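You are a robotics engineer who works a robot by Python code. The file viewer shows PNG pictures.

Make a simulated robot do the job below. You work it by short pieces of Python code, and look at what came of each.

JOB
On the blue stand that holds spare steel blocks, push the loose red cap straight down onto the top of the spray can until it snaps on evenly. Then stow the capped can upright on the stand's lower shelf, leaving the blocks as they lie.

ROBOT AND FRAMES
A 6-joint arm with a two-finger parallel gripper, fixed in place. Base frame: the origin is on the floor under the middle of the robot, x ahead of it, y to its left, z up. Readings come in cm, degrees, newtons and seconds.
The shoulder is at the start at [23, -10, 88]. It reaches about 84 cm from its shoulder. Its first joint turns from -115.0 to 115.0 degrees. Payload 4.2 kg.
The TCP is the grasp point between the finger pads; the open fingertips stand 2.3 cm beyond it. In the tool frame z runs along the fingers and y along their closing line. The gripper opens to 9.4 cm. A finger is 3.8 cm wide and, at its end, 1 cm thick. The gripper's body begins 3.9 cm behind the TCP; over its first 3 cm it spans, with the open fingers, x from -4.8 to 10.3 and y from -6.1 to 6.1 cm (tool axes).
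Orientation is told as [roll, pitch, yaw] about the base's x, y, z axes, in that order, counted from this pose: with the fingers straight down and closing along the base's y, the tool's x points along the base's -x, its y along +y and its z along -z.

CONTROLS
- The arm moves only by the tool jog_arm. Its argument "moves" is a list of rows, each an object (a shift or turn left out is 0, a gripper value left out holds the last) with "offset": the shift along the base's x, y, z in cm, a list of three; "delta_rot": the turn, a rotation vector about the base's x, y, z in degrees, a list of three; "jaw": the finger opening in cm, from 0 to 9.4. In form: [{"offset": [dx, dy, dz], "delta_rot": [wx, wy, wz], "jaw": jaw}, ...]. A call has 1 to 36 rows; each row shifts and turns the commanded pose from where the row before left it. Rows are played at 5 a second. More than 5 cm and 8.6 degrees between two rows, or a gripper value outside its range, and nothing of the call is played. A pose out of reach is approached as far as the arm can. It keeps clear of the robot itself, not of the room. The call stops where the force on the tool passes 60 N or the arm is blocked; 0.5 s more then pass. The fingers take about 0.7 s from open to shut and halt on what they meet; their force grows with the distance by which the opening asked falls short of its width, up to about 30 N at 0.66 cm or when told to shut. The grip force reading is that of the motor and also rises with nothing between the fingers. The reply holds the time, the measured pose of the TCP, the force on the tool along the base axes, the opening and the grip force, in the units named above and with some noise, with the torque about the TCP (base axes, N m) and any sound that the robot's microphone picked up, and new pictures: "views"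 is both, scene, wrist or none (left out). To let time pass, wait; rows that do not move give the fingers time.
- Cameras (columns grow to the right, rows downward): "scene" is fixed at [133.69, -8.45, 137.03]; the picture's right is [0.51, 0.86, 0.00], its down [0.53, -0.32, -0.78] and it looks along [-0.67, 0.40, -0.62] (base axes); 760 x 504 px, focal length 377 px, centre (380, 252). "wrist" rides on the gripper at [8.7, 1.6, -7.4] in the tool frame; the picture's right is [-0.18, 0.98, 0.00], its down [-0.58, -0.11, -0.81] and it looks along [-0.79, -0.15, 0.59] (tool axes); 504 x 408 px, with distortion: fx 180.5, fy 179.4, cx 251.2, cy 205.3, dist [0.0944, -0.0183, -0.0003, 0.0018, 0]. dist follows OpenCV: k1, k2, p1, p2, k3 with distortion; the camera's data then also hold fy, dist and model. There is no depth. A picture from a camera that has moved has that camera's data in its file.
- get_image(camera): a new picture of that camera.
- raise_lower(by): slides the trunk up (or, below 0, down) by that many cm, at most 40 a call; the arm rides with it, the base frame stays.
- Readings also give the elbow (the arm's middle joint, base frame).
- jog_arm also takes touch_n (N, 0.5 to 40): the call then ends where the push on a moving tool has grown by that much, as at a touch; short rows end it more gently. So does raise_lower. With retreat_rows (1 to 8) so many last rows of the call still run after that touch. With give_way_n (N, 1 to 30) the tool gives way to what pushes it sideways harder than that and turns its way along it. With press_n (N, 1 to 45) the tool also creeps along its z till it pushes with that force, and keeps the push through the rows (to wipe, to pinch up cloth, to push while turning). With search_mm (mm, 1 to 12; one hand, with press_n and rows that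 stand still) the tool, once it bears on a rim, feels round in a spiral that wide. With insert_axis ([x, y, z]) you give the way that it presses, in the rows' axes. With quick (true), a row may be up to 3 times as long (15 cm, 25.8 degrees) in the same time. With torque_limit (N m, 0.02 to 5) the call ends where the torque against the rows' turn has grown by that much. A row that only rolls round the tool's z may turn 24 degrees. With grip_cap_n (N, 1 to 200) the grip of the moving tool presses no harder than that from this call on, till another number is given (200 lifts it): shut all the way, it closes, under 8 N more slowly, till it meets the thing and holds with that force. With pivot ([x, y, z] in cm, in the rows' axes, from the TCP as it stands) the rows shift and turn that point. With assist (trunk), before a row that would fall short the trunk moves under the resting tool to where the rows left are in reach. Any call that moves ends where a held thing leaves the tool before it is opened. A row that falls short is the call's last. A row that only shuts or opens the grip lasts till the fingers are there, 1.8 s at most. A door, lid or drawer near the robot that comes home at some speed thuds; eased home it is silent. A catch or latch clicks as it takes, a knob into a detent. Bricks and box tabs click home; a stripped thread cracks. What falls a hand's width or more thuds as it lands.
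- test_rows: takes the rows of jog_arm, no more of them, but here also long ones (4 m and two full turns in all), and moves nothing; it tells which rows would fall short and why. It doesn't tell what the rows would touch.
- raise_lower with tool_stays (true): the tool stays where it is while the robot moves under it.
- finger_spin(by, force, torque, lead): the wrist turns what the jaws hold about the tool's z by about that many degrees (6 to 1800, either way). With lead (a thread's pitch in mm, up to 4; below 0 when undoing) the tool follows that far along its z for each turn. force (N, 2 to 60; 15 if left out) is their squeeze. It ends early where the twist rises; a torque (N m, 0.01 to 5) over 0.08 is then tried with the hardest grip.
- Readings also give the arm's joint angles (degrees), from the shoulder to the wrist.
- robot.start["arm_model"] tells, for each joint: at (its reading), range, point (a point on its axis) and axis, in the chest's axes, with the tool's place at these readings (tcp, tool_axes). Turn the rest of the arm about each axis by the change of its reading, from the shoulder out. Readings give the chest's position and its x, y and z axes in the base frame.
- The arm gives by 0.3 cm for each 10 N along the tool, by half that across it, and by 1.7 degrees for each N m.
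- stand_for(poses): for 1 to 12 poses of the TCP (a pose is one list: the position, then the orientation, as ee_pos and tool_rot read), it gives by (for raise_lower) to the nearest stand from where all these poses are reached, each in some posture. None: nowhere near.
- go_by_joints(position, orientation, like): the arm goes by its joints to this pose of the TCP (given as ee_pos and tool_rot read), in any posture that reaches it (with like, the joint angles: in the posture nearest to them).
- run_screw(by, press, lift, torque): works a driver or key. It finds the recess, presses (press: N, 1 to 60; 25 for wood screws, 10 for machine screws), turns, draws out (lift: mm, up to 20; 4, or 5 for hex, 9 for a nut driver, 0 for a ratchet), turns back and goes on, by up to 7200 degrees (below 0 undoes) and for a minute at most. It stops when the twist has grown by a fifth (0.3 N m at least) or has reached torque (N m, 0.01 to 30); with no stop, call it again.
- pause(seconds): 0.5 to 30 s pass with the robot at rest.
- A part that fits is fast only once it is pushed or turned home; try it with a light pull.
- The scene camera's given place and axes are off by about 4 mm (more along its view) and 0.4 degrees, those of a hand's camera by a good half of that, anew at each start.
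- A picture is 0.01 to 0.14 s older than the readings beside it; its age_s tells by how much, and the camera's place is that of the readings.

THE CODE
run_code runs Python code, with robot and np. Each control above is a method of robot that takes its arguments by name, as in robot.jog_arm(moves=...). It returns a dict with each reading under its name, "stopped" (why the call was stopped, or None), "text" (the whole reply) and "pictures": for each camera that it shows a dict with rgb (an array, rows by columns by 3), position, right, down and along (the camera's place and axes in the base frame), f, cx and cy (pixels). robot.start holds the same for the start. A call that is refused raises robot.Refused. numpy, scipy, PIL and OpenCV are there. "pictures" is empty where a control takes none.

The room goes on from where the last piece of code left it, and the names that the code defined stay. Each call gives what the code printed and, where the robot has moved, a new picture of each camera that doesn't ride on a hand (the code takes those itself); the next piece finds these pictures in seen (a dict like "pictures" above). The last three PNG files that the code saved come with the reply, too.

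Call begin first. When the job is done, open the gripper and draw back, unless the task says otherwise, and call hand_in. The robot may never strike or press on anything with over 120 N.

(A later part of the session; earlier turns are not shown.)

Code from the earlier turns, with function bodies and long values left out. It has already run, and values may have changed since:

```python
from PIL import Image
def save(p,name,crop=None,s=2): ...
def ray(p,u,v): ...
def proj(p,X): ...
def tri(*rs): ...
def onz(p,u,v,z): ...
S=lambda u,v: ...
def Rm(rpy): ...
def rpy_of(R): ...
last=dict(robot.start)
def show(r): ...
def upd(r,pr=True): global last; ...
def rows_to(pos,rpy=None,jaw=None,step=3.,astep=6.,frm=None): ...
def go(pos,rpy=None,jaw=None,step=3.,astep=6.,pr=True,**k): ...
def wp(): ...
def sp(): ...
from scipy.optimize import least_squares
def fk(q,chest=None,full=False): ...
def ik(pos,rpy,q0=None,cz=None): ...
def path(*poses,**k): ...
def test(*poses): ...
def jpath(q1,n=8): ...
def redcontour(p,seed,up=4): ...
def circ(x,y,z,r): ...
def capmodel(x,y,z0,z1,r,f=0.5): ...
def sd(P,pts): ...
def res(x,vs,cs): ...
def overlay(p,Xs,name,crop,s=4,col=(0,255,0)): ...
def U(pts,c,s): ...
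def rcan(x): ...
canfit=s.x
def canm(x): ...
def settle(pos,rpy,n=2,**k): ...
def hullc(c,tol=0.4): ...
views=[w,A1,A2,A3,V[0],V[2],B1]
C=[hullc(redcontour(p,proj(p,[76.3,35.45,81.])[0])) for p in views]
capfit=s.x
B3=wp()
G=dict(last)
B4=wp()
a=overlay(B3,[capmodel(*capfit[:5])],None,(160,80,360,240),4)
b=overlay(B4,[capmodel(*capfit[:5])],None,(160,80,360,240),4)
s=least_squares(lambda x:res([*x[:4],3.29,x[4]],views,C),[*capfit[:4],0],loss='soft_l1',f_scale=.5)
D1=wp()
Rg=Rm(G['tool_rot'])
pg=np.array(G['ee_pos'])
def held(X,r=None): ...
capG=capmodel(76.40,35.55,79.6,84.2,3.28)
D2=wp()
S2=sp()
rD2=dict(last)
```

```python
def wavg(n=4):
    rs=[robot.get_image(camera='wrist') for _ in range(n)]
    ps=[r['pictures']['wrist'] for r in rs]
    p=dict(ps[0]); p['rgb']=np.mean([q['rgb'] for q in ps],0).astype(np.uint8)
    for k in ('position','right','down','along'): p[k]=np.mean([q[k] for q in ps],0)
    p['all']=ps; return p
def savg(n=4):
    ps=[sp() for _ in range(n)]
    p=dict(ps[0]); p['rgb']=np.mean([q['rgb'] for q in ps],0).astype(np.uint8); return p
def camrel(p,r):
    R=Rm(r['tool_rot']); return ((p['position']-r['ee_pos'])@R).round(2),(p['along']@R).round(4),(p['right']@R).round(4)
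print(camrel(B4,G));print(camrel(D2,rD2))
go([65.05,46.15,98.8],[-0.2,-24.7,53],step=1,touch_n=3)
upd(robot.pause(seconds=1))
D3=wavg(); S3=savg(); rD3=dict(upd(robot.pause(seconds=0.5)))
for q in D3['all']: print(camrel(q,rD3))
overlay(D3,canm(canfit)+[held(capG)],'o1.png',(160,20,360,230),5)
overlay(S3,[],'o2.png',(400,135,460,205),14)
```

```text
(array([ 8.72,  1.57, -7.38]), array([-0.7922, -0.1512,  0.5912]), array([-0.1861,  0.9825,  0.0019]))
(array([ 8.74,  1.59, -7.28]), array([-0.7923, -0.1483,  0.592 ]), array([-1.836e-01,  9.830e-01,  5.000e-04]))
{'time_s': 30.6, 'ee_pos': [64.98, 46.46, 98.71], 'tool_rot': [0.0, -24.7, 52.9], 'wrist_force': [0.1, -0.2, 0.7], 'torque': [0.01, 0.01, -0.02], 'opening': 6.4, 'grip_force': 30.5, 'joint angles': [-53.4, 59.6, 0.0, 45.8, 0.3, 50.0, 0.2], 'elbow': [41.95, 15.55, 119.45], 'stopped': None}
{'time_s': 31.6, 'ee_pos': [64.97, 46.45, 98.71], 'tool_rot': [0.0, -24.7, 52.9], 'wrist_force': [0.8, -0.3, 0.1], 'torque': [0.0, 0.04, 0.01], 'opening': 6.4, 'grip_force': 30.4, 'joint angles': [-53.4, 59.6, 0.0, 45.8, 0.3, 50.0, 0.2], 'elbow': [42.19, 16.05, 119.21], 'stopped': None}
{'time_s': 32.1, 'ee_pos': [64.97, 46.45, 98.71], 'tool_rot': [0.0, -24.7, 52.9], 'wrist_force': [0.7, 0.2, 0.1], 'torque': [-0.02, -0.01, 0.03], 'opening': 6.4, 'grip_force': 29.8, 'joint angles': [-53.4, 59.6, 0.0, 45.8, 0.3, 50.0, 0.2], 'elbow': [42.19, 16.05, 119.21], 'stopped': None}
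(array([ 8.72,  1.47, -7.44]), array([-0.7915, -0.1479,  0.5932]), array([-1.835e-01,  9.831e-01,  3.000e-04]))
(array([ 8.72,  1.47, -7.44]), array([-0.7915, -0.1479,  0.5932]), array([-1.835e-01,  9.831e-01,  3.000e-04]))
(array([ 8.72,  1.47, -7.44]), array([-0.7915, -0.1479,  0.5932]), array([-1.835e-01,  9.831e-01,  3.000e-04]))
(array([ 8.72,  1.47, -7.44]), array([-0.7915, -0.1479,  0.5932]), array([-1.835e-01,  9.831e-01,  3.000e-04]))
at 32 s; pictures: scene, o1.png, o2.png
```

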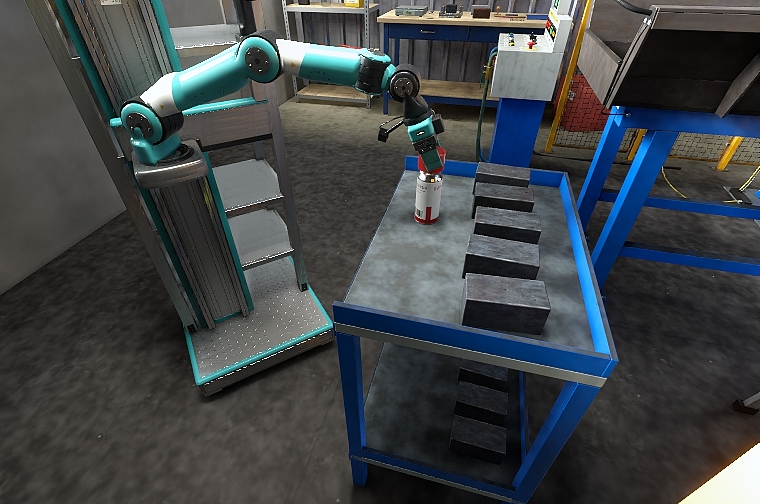

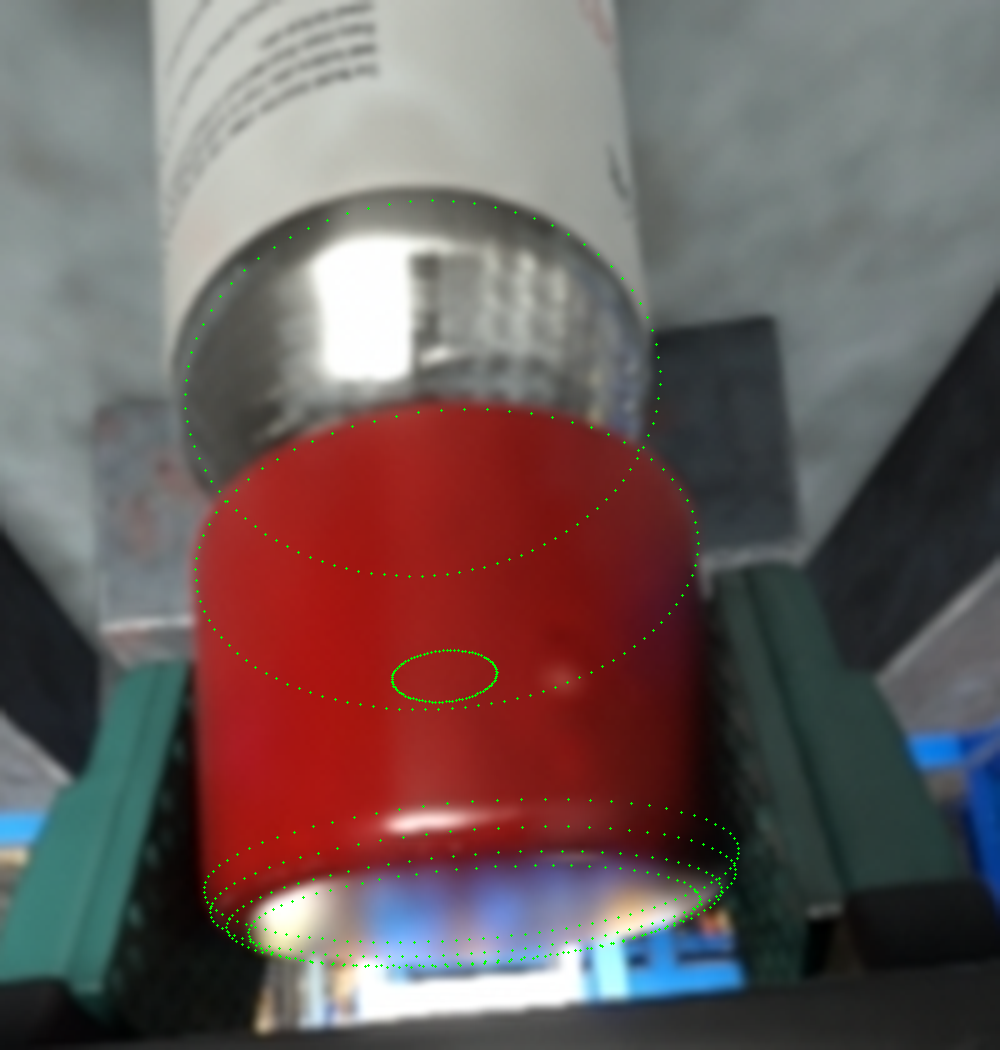

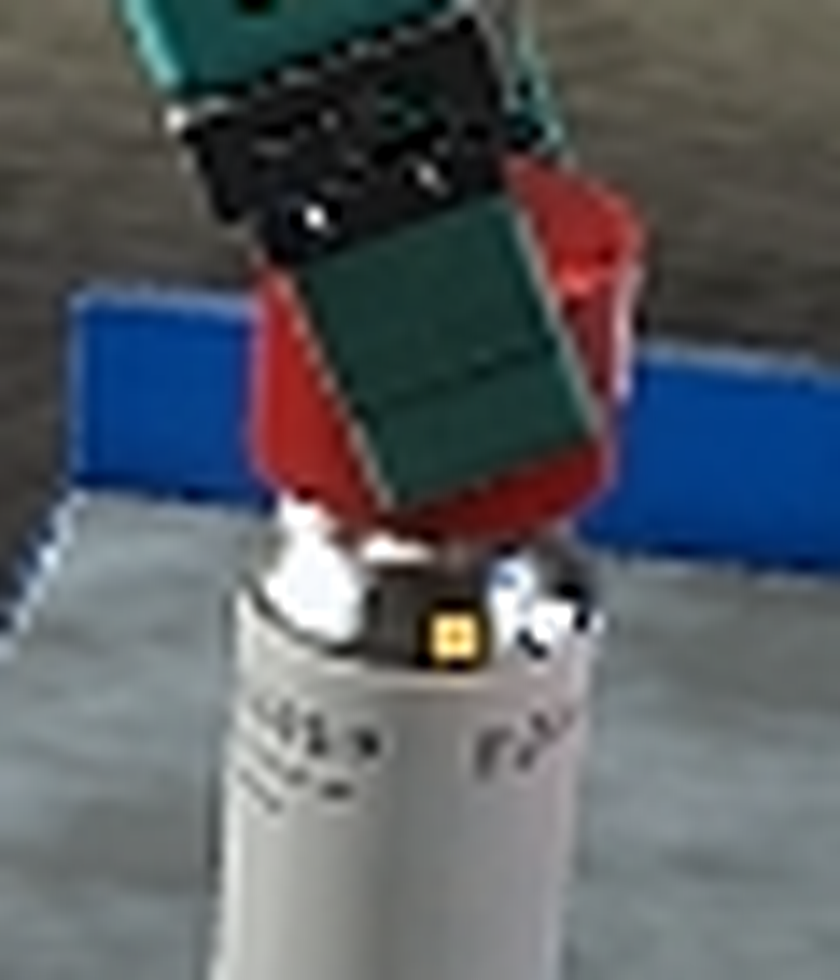

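```python
def silres(p,pts,c,r):
    out=[]
    for u,v in pts:
        o,d=ray(p,u,v); d2=d[:2]/np.linalg.norm(d[:2]); e=c[:2]-o[:2]
        out.append((abs(d2[0]*e[1]-d2[1]*e[0])-r)*15)
    return out
def fitc(p,edge,sil,x0,r=3.28):
    s=least_squares(lambda x:np.r_[sd(proj(p,circ(*x,r)),edge),silres(p,sil,x,r)],x0); return s.x.round(2),s.fun.std().round(2)
c=(160,20)
a=fitc(D3,U([(178,350),(215,280),(290,215),(360,190),(420,184),(500,197),(570,235),(630,300)],c,5),U([(153,20),(160,180),(168,320),(617,20),(635,180),(650,300)],c,5),[65,46.4,92.4])
b=fitc(D3,U([(200,530),(240,475),(300,435),(380,408),(460,400),(540,408),(620,435),(680,480)],c,5),U([(193,600),(199,800),(705,560)],c,5),[65,46.4,94.8])
print(a,b)
ur=np.array([np.cos(np.radians(53)),np.sin(np.radians(53)),0]);ul=np.array([-ur[1],ur[0],0])
d=a[0]-b[0];print('can-cap radial',d@ur,'lateral',d@ul,'z',d[2])
print(held(np.array([[76.40,35.55,79.6],[76.40,35.55,84.2]])))
overlay(D3,[circ(*a[0],3.28),circ(*b[0],3.28),circ(*b[0][:2],b[0][2]+4.1,3.28),circ(*a[0][:2],89,3.28)],'o1.png',(160,20,360,230),5)
```

```text
(array([65.28, 46.39, 92.17]), np.float64(0.62)) (array([64.97, 46.42, 94.84]), np.float64(0.33))
can-cap radial 0.16260359187571666 lateral -0.26563145880922473 z -2.6700000000000017
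[[65.04014056 46.51493247 94.83992712]
 [65.05178206 46.50614141 99.43990399]]
at 32 s; pictures: o1.png
```

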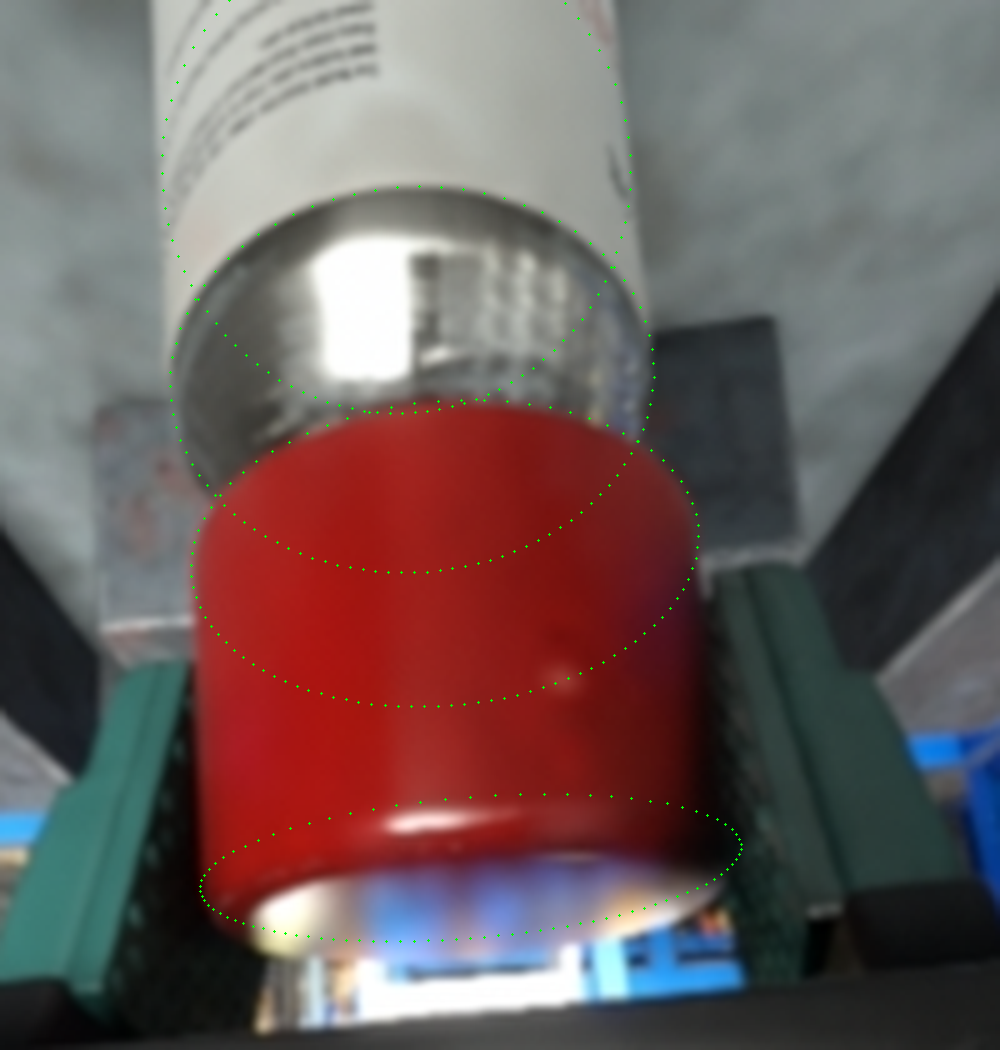

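```python
def step(off,n=1,rot=(0,0,0),pr=True,**k):
    return upd(robot.jog_arm(moves=[{'offset':(np.array(off,float)/n).tolist(),'delta_rot':(np.array(rot,float)/n).tolist()}]*n,**k),pr)
step(-0.26*ul+0.03*ur)
step([0,0,-1.3],4,touch_n=3)
upd(robot.pause(seconds=0.5))
D4=wavg(); S4=savg()
overlay(D4,[],'o1.png',(160,20,360,230),5)
overlay(S4,[],'o2.png',(400,135,460,205),14)
```

```text
{'time_s': 32.6, 'ee_pos': [65.13, 46.19, 98.78], 'tool_rot': [0.1, -24.7, 52.9], 'wrist_force': [0.2, 0.7, -0.3], 'torque': [0.01, 0.02, -0.01], 'opening': 6.4, 'grip_force': 30.4, 'joint angles': [-53.0, 59.4, 0.0, 46.2, 0.0, 49.8, 0.1], 'elbow': [42.24, 15.58, 119.8], 'stopped': None}
{'time_s': 33.8, 'ee_pos': [65.32, 46.05, 97.38], 'tool_rot': [0.0, -24.7, 52.9], 'wrist_force': [-0.3, -0.4, 0.3], 'torque': [-0.03, -0.02, -0.02], 'opening': 6.4, 'grip_force': 30.2, 'joint angles': [-52.9, 59.9, 0.0, 47.4, 0.0, 48.0, 0.1], 'elbow': [42.42, 15.79, 119.38], 'stopped': None}
{'time_s': 34.3, 'ee_pos': [65.32, 46.05, 97.38], 'tool_rot': [0.0, -24.7, 52.9], 'wrist_force': [0.8, -0.3, 0.4], 'torque': [0.03, -0.03, 0.03], 'opening': 6.4, 'grip_force': 29.9, 'joint angles': [-52.9, 59.9, 0.0, 47.4, 0.0, 48.0, 0.1], 'elbow': [42.42, 15.79, 119.38], 'stopped': None}
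at 34 s; pictures: scene, o1.png, o2.png
```

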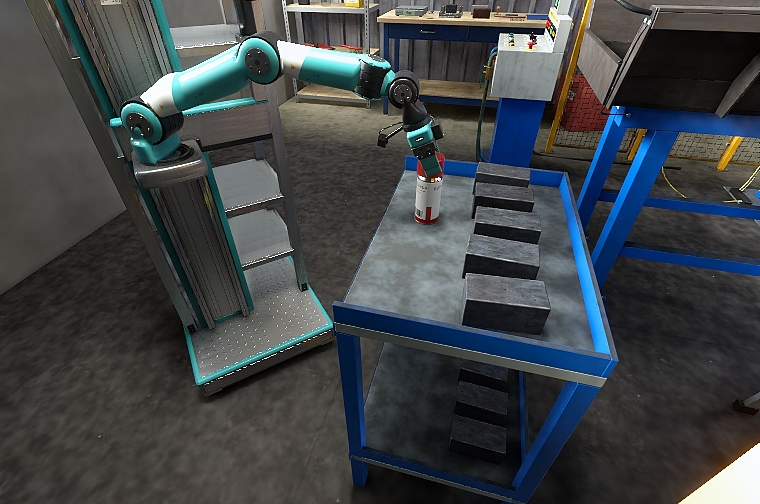

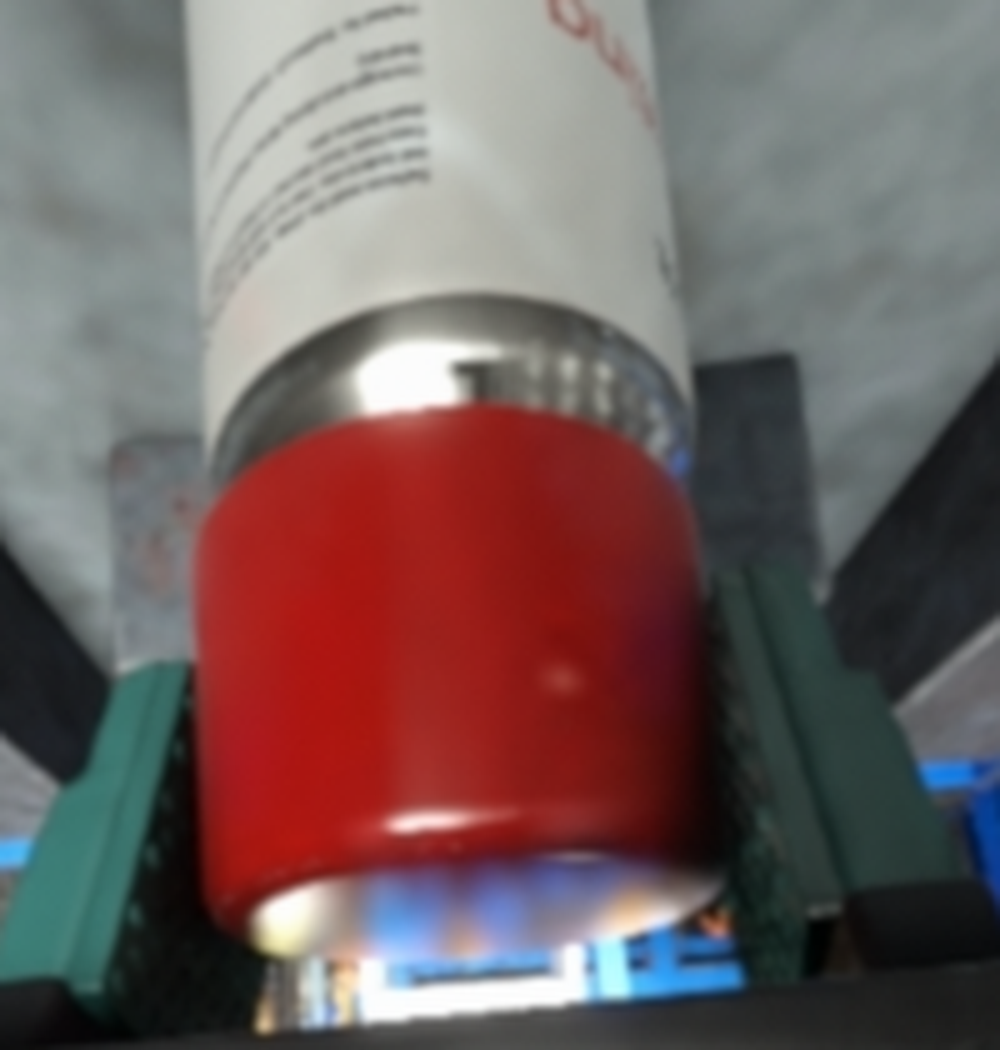

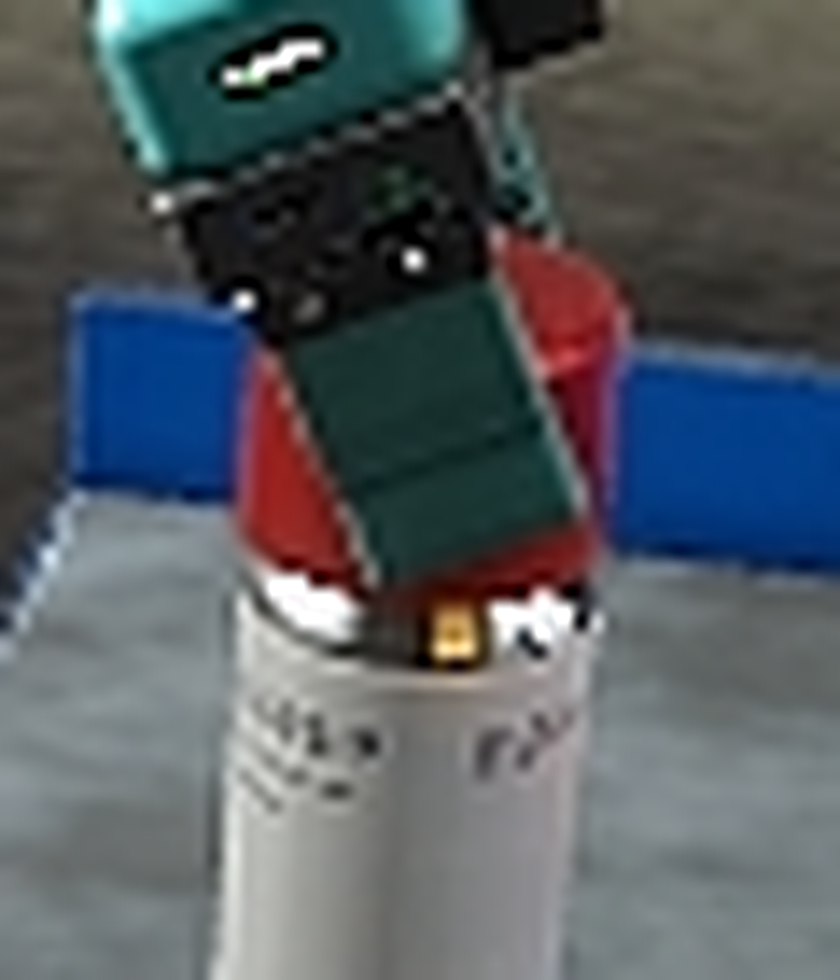

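```python
from scipy.ndimage import map_coordinates, gaussian_filter
def edge_at(img,pt,nrm,sign,w=4):
    t=np.linspace(-w,w,8*w+1); tg=np.array([-nrm[1],nrm[0]])
    pr=np.mean([map_coordinates(img,[pt[1]+t*nrm[1]+k*tg[1],pt[0]+t*nrm[0]+k*tg[0]],order=3) for k in (-1,0,1)],0)
    g=np.gradient(pr)*sign if sign else np.abs(np.gradient(pr))
    i=np.argmax(g[1:-1])+1; den=g[i-1]-2*g[i]+g[i+1]
    tt=t[i]+(0.5*(g[i-1]-g[i+1])/den*.25 if den<0 else 0)
    return pt+np.clip(tt,-w,w)*nrm
def autocan(p,x0,r=3.28):
    g=gaussian_filter(p['rgb'].astype(float).mean(2),.6); x=np.array(x0,float)
    for w_ in (6,3):
        e=p['position'][:2]-x[:2]; D=np.linalg.norm(e); a0=np.arctan2(e[1],e[0]); al=np.arccos(r/D)
        pt=lambda a,z:proj(p,[x[0]+r*np.cos(a),x[1]+r*np.sin(a),z])[0]
        E=[];Sl=[]
        for a in a0+np.linspace(-.85,.85,15):
            tg=pt(a+.01,x[2])-pt(a-.01,x[2]); n=np.array([-tg[1],tg[0]]);n/=np.linalg.norm(n); n*=np.sign(n[1])
            E.append(edge_at(g,pt(a,x[2]),n,-1,w_))
        for sg in (-1,1):
            for z in x[2]-np.linspace(1.5,4.5,7):
                q=pt(a0+sg*al,z); n=np.array([np.sign(q[0]-proj(p,[x[0],x[1],z])[0][0]),0.])
                Sl.append(edge_at(g,q,n,-1,w_))
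        s=least_squares(lambda y:np.r_[sd(proj(p,circ(*y,r)),np.array(E)),silres(p,Sl,y,r)],x,loss='soft_l1',f_scale=.5); x=s.x
    return x,s.fun.std()
capcam=[(b[0]-D3['position'])@D3[k] for k in ('right','down','along')]
def capin(p): return p['position']+capcam[0]*p['right']+capcam[1]*p['down']+capcam[2]*p['along']
def rel(p):
    x,e=autocan(p,[65.2,46.35,92.2]); d=x-capin(p)
    print('can',x.round(2),round(e,2),'can-cap: radial %.2f lateral %.2f z %.2f'%(d@ur,d@ul,d[2])); return d
rel(D3);rel(D4);
```

```text
can [65.29 46.36 92.19] 0.22 can-cap: radial 0.14 lateral -0.29 z -2.65
can [65.44 46.35 92.09] 0.61 can-cap: radial 0.27 lateral 0.15 z -1.42
at 34 s; pictures: none, as the robot has not moved
```

```python
step(0.12*ul+0.08*ur+[0,0,-0.2],touch_n=3)
upd(robot.pause(seconds=0.5))
D5=wavg(2);rel(D5)
S5=savg()
overlay(S5,[],'o2.png',(400,135,460,205),14)
```

```text
{'time_s': 35.0, 'ee_pos': [65.26, 46.09, 97.26], 'tool_rot': [0.0, -24.7, 52.9], 'wrist_force': [0.2, 0.1, 0.3], 'torque': [-0.02, 0.01, 0.0], 'opening': 6.4, 'grip_force': 30.6, 'joint angles': [-53.1, 60.3, 0.0, 47.0, 0.1, 48.1, 0.1], 'elbow': [42.36, 15.49, 119.27], 'stopped': None}
{'time_s': 35.5, 'ee_pos': [65.24, 46.11, 97.29], 'tool_rot': [0.0, -24.7, 52.9], 'wrist_force': [-0.9, 0.2, 0.1], 'torque': [0.0, 0.02, 0.05], 'opening': 6.4, 'grip_force': 30.3, 'joint angles': [-53.1, 60.3, 0.0, 47.0, 0.1, 48.1, 0.2], 'elbow': [42.31, 15.79, 119.46], 'stopped': None}
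can [65.26 46.43 92.2 ] 0.41 can-cap: radial 0.15 lateral -0.06 z -1.23
at 36 s; pictures: scene, o2.png
```

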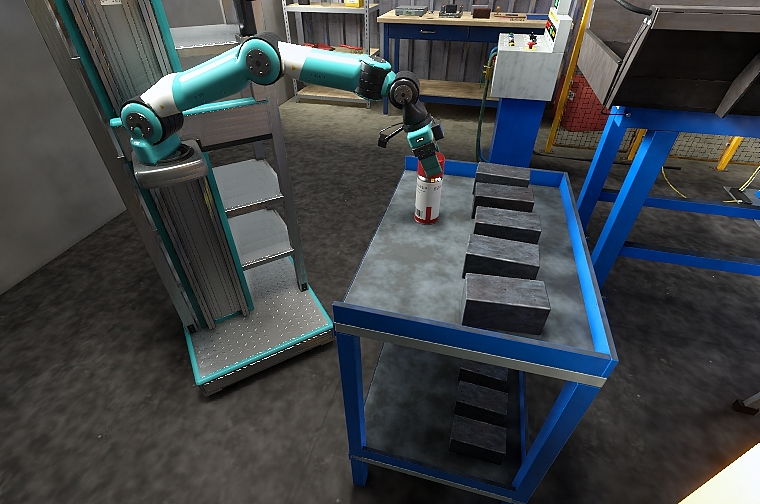

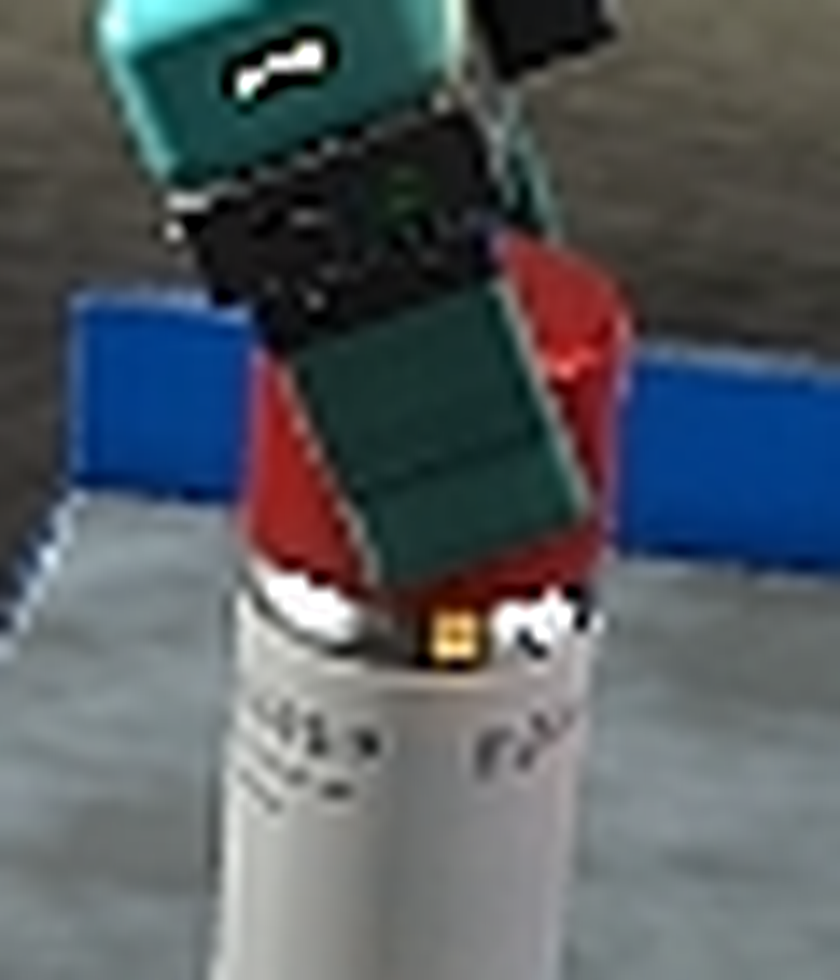

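```python
r=step([0,0,-1.8],12,touch_n=4);print(r['text'])
upd(robot.pause(seconds=0.5))
D6=wavg(2)
S6=savg()
overlay(D6,[],'o1.png',(160,20,360,230),5)
overlay(S6,[],'o2.png',(400,135,460,205),14)
```

```text
{'time_s': 37.6, 'ee_pos': [65.18, 46.23, 96.52], 'tool_rot': [0.0, -24.7, 52.9], 'wrist_force': [0.4, -0.4, 0.8], 'torque': [0.01, -0.01, 0.01], 'opening': 6.4, 'grip_force': 30.1, 'joint angles': [-53.1, 60.8, 0.0, 47.3, 0.1, 47.2, 0.1], 'elbow': [42.38, 16.15, 118.63], 'stopped': "stopped in row 8: the force on the tool changed by as much as was asked; the commanded pose now lies on the row's line, as far along as the tool got"}
time_s: 37.6
ee_pos: [65.18, 46.23, 96.52]
tool_rot: [0.0, -24.7, 52.9]
wrist_force: [0.4, -0.4, 0.8]
torque: [0.01, -0.01, 0.01]
opening: 6.4
grip_force: 30.1
joint angles: [-53.1, 60.8, 0.0, 47.3, 0.1, 47.2, 0.1]
elbow: [42.38, 16.15, 118.63]
joints allow a turn about the tool's z of: [170.0, -170.0]
trunk travel left (down, up): [-64.5, 34.5]
chest position: [22.87, 0.01, 104.99]
chest axes: [[1.0, 0.0, 0.0], [0.0, 1.0, 0.0], [0.0, 0.0, 1.0]]
stopped in row 8: the force on the tool changed by as much as was asked; the commanded pose now lies on the row's line, as far along as the tool got
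{'time_s': 38.1, 'ee_pos': [65.18, 46.23, 96.52], 'tool_rot': [0.0, -24.7, 52.9], 'wrist_force': [-0.4, -0.7, 0.2], 'torque': [-0.01, 0.0, 0.04], 'opening': 6.4, 'grip_force': 30.3, 'joint angles': [-53.1, 60.8, 0.0, 47.3, 0.1, 47.2, 0.1], 'elbow': [42.38, 16.15, 118.63], 'stopped': None}
at 38 s; pictures: scene, o1.png, o2.png
```

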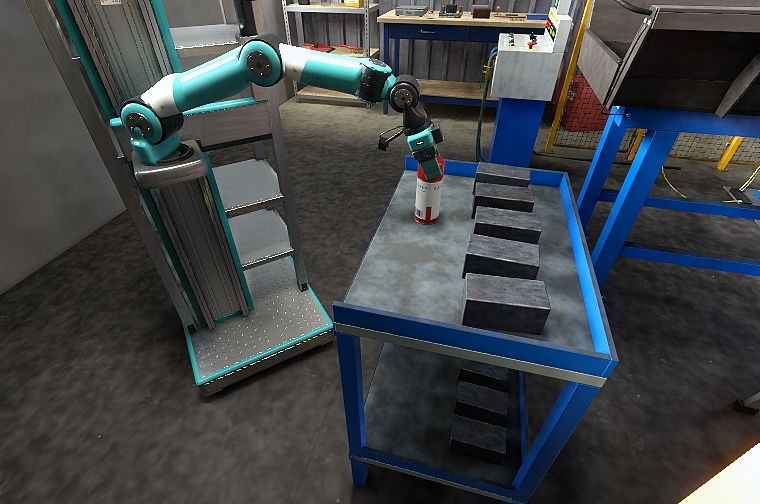

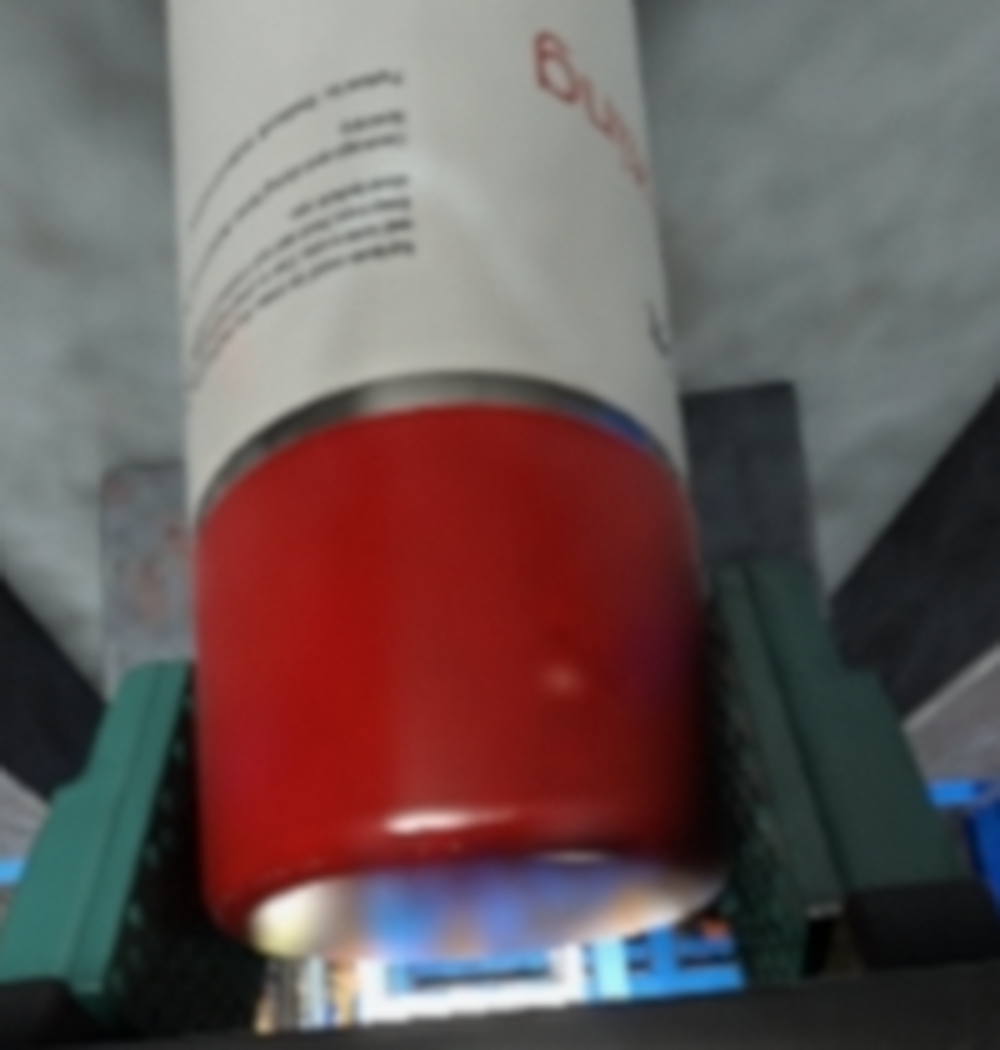

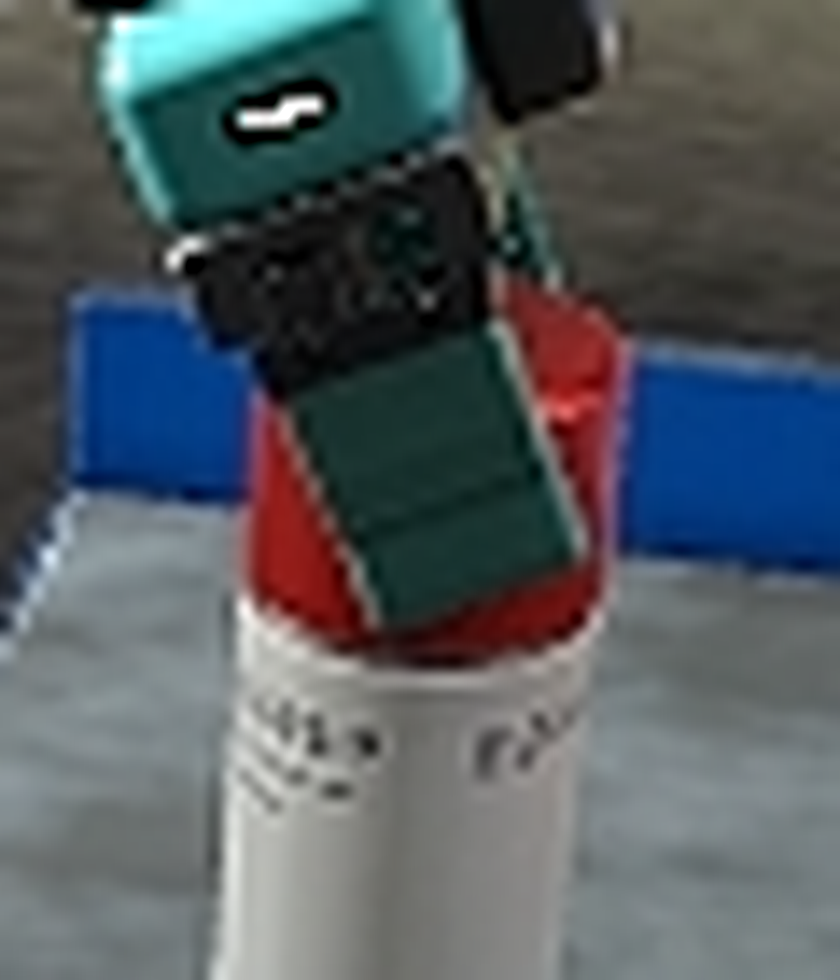

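```python
rel(D6)
for i in range(10):
    r=robot.jog_arm(moves=[{'offset':[0,0,-0.15]},{},{}]); upd(r,False)
    print(i,r['ee_pos'],r['tool_rot'],r['wrist_force'],r['torque'],r['opening'],r['stopped'],[k for k in r if 'sound' in k])
    if r['wrist_force'][2]>24 or 'click' in r['text'] or np.hypot(*r['wrist_force'][:2])>7: break
print(r['text'])
D7=wavg(2)
S7=savg()
overlay(D7,[],'o1.png',(160,20,360,230),5)
overlay(S7,[],'o2.png',(400,135,460,205),14)
```

```text
can [65.14 46.35 92.29] 0.49 can-cap: radial 0.10 lateral -0.05 z -0.42
0 [65.16, 46.2, 96.51] [0.0, -24.8, 53.0] [0.0, -0.3, 4.5] [0.0, -0.02, 0.01] 6.4 None []
1 [65.16, 46.2, 96.51] [0.0, -24.8, 53.0] [0.2, -0.6, 4.8] [-0.02, -0.02, 0.0] 6.4 None []
2 [65.16, 46.2, 96.5] [0.0, -24.8, 53.0] [-0.5, -0.8, 6.3] [-0.03, -0.01, -0.04] 6.4 None []
3 [65.15, 46.2, 96.5] [0.0, -24.8, 53.0] [-0.9, -1.0, 10.3] [-0.09, 0.05, -0.03] 6.4 None []
  >> heard: snap
4 [65.14, 46.2, 96.51] [0.0, -24.9, 53.0] [1.0, -0.7, 12.0] [-0.15, 0.06, 0.01] 6.4 None []
5 [65.15, 46.19, 96.51] [0.0, -24.9, 53.0] [-0.9, -1.3, 15.2] [-0.15, 0.06, 0.01] 6.4 None []
6 [65.14, 46.2, 96.51] [0.0, -24.9, 53.0] [0.6, -1.1, 16.4] [-0.2, 0.1, -0.03] 6.4 None []
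7 [65.14, 46.19, 96.51] [-0.1, -25.0, 52.8] [0.2, -0.4, 20.6] [-0.21, 0.09, -0.07] 6.4 None []
8 [65.15, 46.19, 96.51] [0.0, -25.0, 52.7] [-0.7, -0.9, 24.1] [-0.26, 0.14, -0.01] 6.4 None []
time_s: 44.4
ee_pos: [65.15, 46.19, 96.51]
tool_rot: [0.0, -25.0, 52.7]
wrist_force: [-0.7, -0.9, 24.1]
mean force: [-0.22, -0.98, 24.19]
torque: [-0.26, 0.14, -0.01]
opening: 6.4
grip_force: 30.3
joint angles: [-53.1, 60.7, 0.0, 47.9, 0.2, 46.5, 0.1]
elbow: [42.42, 15.82, 119.16]
joints allow a turn about the tool's z of: [170.0, -170.0]
trunk travel left (down, up): [-64.5, 34.5]
chest position: [22.94, -0.03, 105.07]
chest axes: [[1.0, 0.0, 0.0006], [0.0, 1.0, 0.0005], [-0.0006, -0.0005, 1.0]]
at 44 s; pictures: scene, o1.png, o2.png
```

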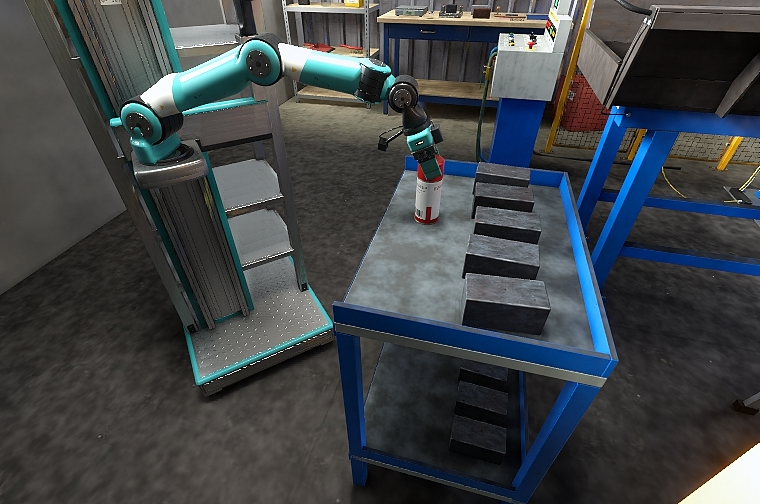

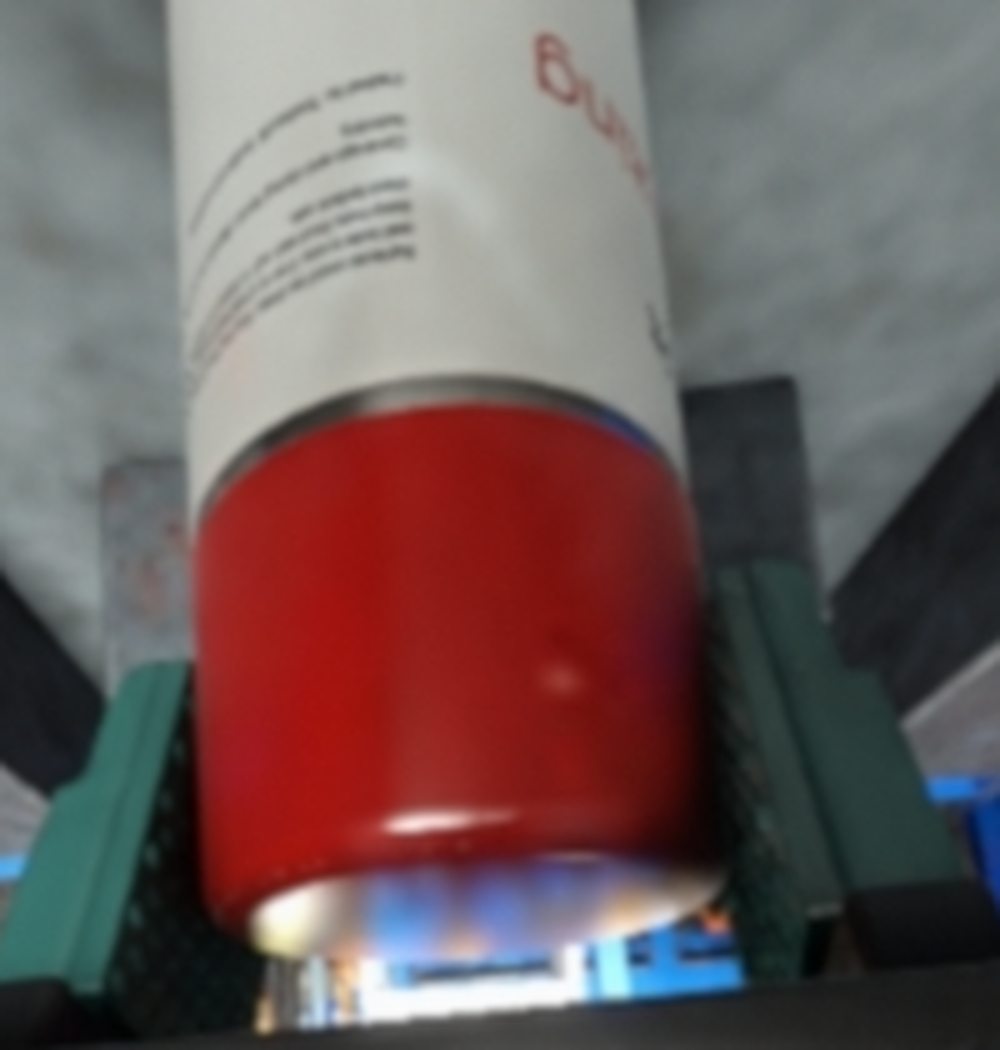

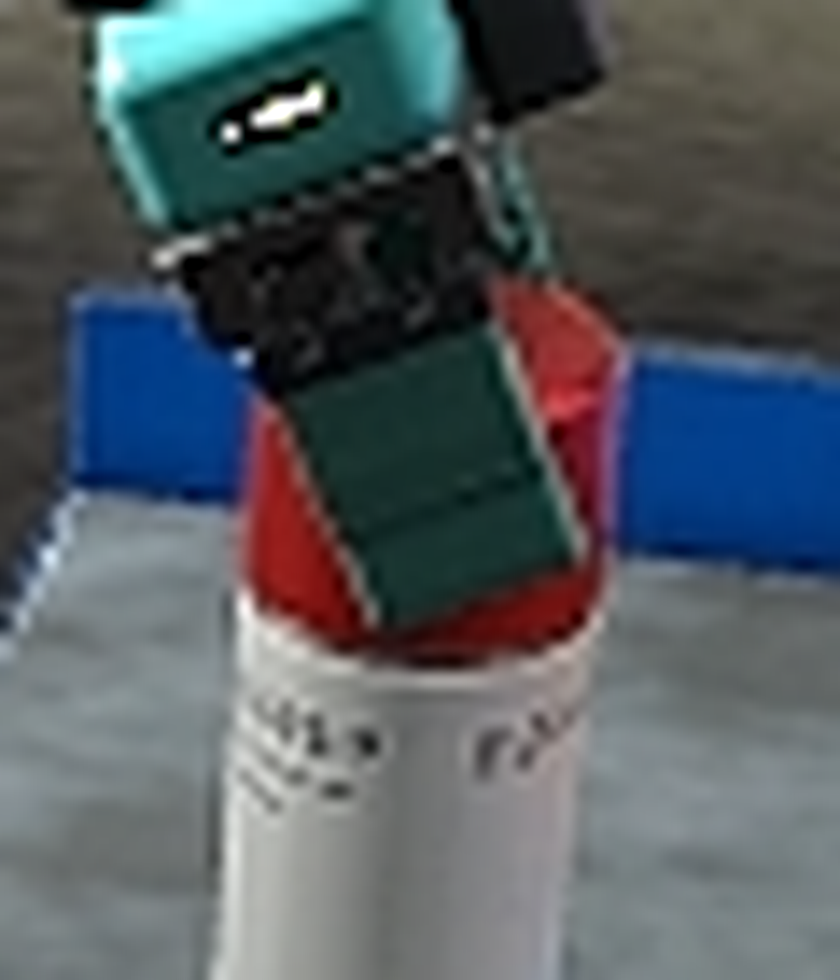

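```python
for i in range(5):
    r=robot.jog_arm(moves=[{'offset':[0,0,-0.15]},{},{}]); upd(r,False)
    print(i,r['ee_pos'],r['tool_rot'],r['wrist_force'],r['torque'],r['opening'],r['stopped'])
    if r['wrist_force'][2]>33: break
for i in range(12):
    r=robot.jog_arm(moves=[{'offset':[0,0,0.25]},{},{}]); upd(r,False)
    print(i,r['ee_pos'],r['tool_rot'],r['wrist_force'],r['torque'],r['opening'],r['stopped'])
    if r['wrist_force'][2]<2: break
D8=wavg(2)
overlay(D8,[],'o1.png',(160,20,360,230),5)
```

```text
0 [65.15, 46.19, 96.5] [0.0, -25.2, 52.8] [-0.7, -2.0, 27.4] [-0.2, 0.15, -0.04] 6.4 None
1 [65.14, 46.18, 96.5] [-0.1, -25.3, 52.8] [-0.2, 1.1, 28.2] [-0.19, 0.14, -0.03] 6.4 None
2 [65.14, 46.18, 96.49] [-0.1, -25.4, 52.8] [0.9, 0.6, 29.8] [-0.16, 0.16, -0.02] 6.4 None
3 [65.15, 46.2, 96.49] [0.0, -25.5, 52.9] [0.0, -1.2, 31.1] [-0.17, 0.11, -0.04] 6.4 None
4 [65.15, 46.2, 96.48] [0.0, -25.7, 52.9] [1.0, -0.5, 32.4] [-0.14, 0.09, -0.03] 6.4 None
0 [65.16, 46.21, 96.48] [0.0, -25.6, 52.9] [-1.9, -2.2, 29.1] [-0.09, 0.05, -0.02] 6.4 None
1 [65.15, 46.2, 96.48] [0.0, -25.6, 52.9] [-1.5, -1.0, 25.1] [-0.03, 0.0, 0.0] 6.4 None
2 [65.17, 46.23, 96.48] [0.0, -25.5, 52.9] [-1.5, -2.8, 21.0] [0.05, -0.05, 0.03] 6.4 None
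3 [65.24, 46.22, 96.57] [-0.1, -25.2, 52.9] [-2.3, -3.6, 18.8] [-0.01, 0.0, -0.01] 6.4 None
4 [65.24, 46.21, 96.57] [-0.1, -25.2, 52.9] [-1.1, -2.4, 12.2] [0.07, -0.1, 0.0] 6.4 None
5 [65.26, 46.23, 96.57] [-0.1, -25.2, 52.9] [-1.1, -1.6, 9.3] [0.09, -0.08, 0.0] 6.4 None
6 [65.29, 46.28, 96.64] [-0.1, -25.2, 52.9] [0.3, -0.9, 4.3] [0.15, -0.12, 0.01] 6.4 None
7 [65.33, 46.37, 96.64] [0.0, -24.9, 52.9] [-0.2, 0.1, 2.5] [0.11, -0.11, 0.01] 6.4 None
8 [65.22, 46.33, 96.61] [-0.2, -24.7, 52.9] [1.0, -0.1, -1.7] [0.03, -0.11, 0.0] 6.4 None
at 54 s; pictures: scene, o1.png
```

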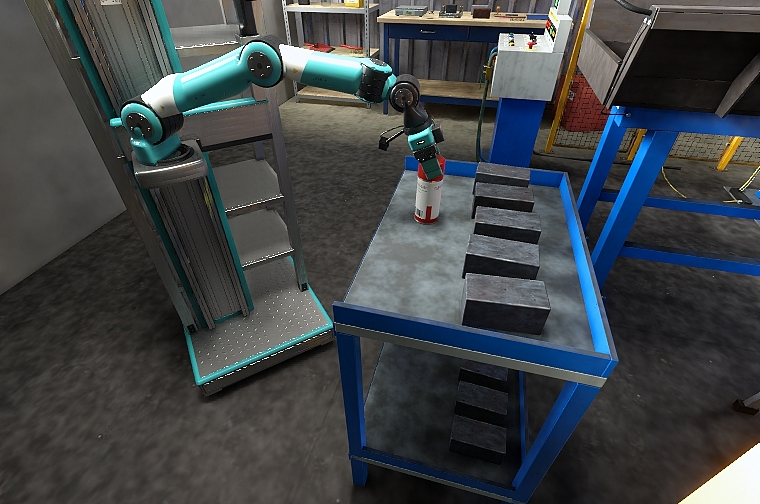

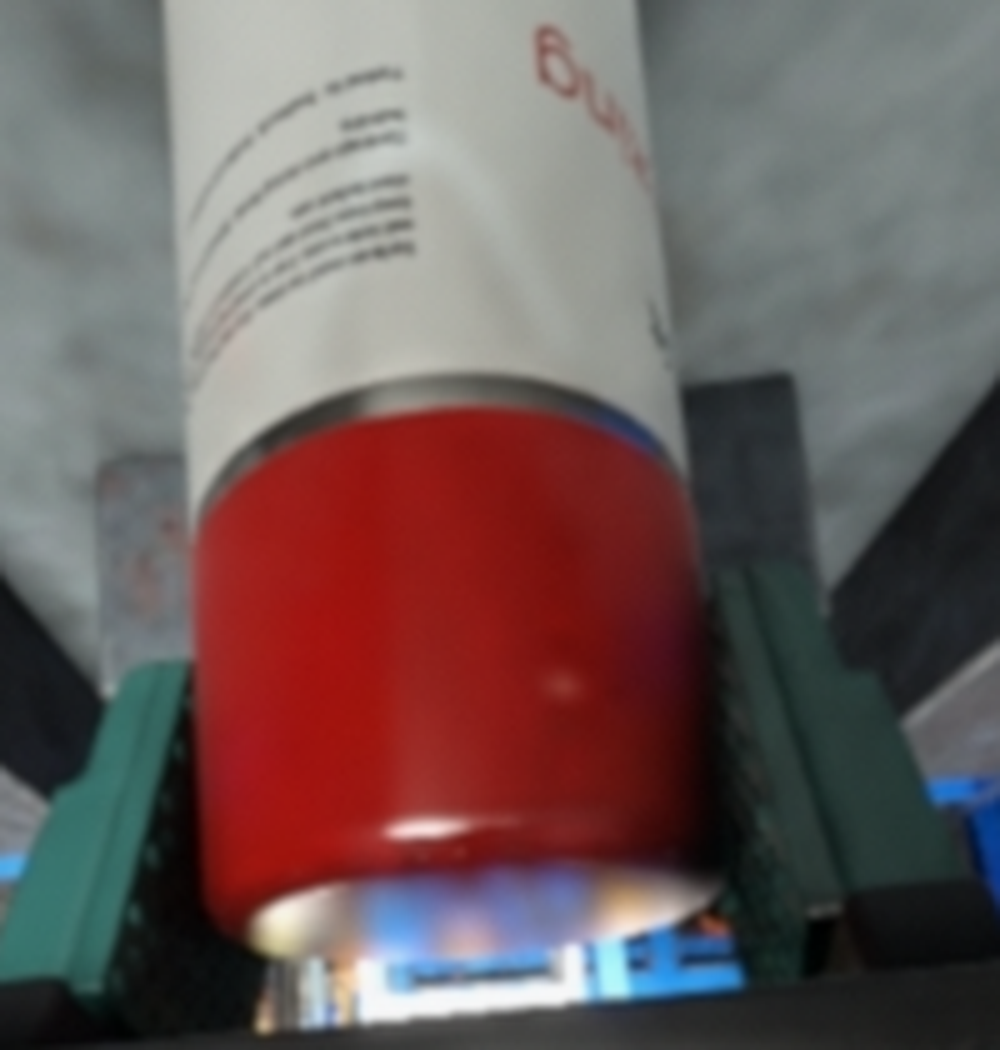

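```python
r=step([0,0,0.6],4)
r=upd(robot.pause(seconds=1));print(r['mean force'])
D9=wavg(2)
overlay(D9,[],'o1.png',(160,20,360,230),5)
save(sp(),'s.png',(390,135,470,235),9)
```

```text
{'time_s': 55.4, 'ee_pos': [65.22, 46.33, 97.34], 'tool_rot': [-0.1, -24.6, 52.9], 'wrist_force': [0.0, 0.1, -4.0], 'torque': [-0.01, -0.01, -0.01], 'opening': 6.4, 'grip_force': 30.1, 'joint angles': [-53.2, 60.5, 0.0, 46.7, 0.1, 48.2, 0.2], 'elbow': [42.41, 15.72, 119.2], 'stopped': None}
{'time_s': 56.5, 'ee_pos': [65.23, 46.34, 97.33], 'tool_rot': [-0.1, -24.6, 52.9], 'wrist_force': [0.2, 0.2, -3.3], 'torque': [-0.04, 0.01, 0.01], 'opening': 6.4, 'grip_force': 29.9, 'joint angles': [-53.2, 60.6, 0.0, 46.6, 0.1, 48.2, 0.2], 'elbow': [42.41, 15.72, 119.2], 'stopped': None}
[0.31, 0.02, -3.08]
at 56 s; pictures: scene, o1.png, s.png
```

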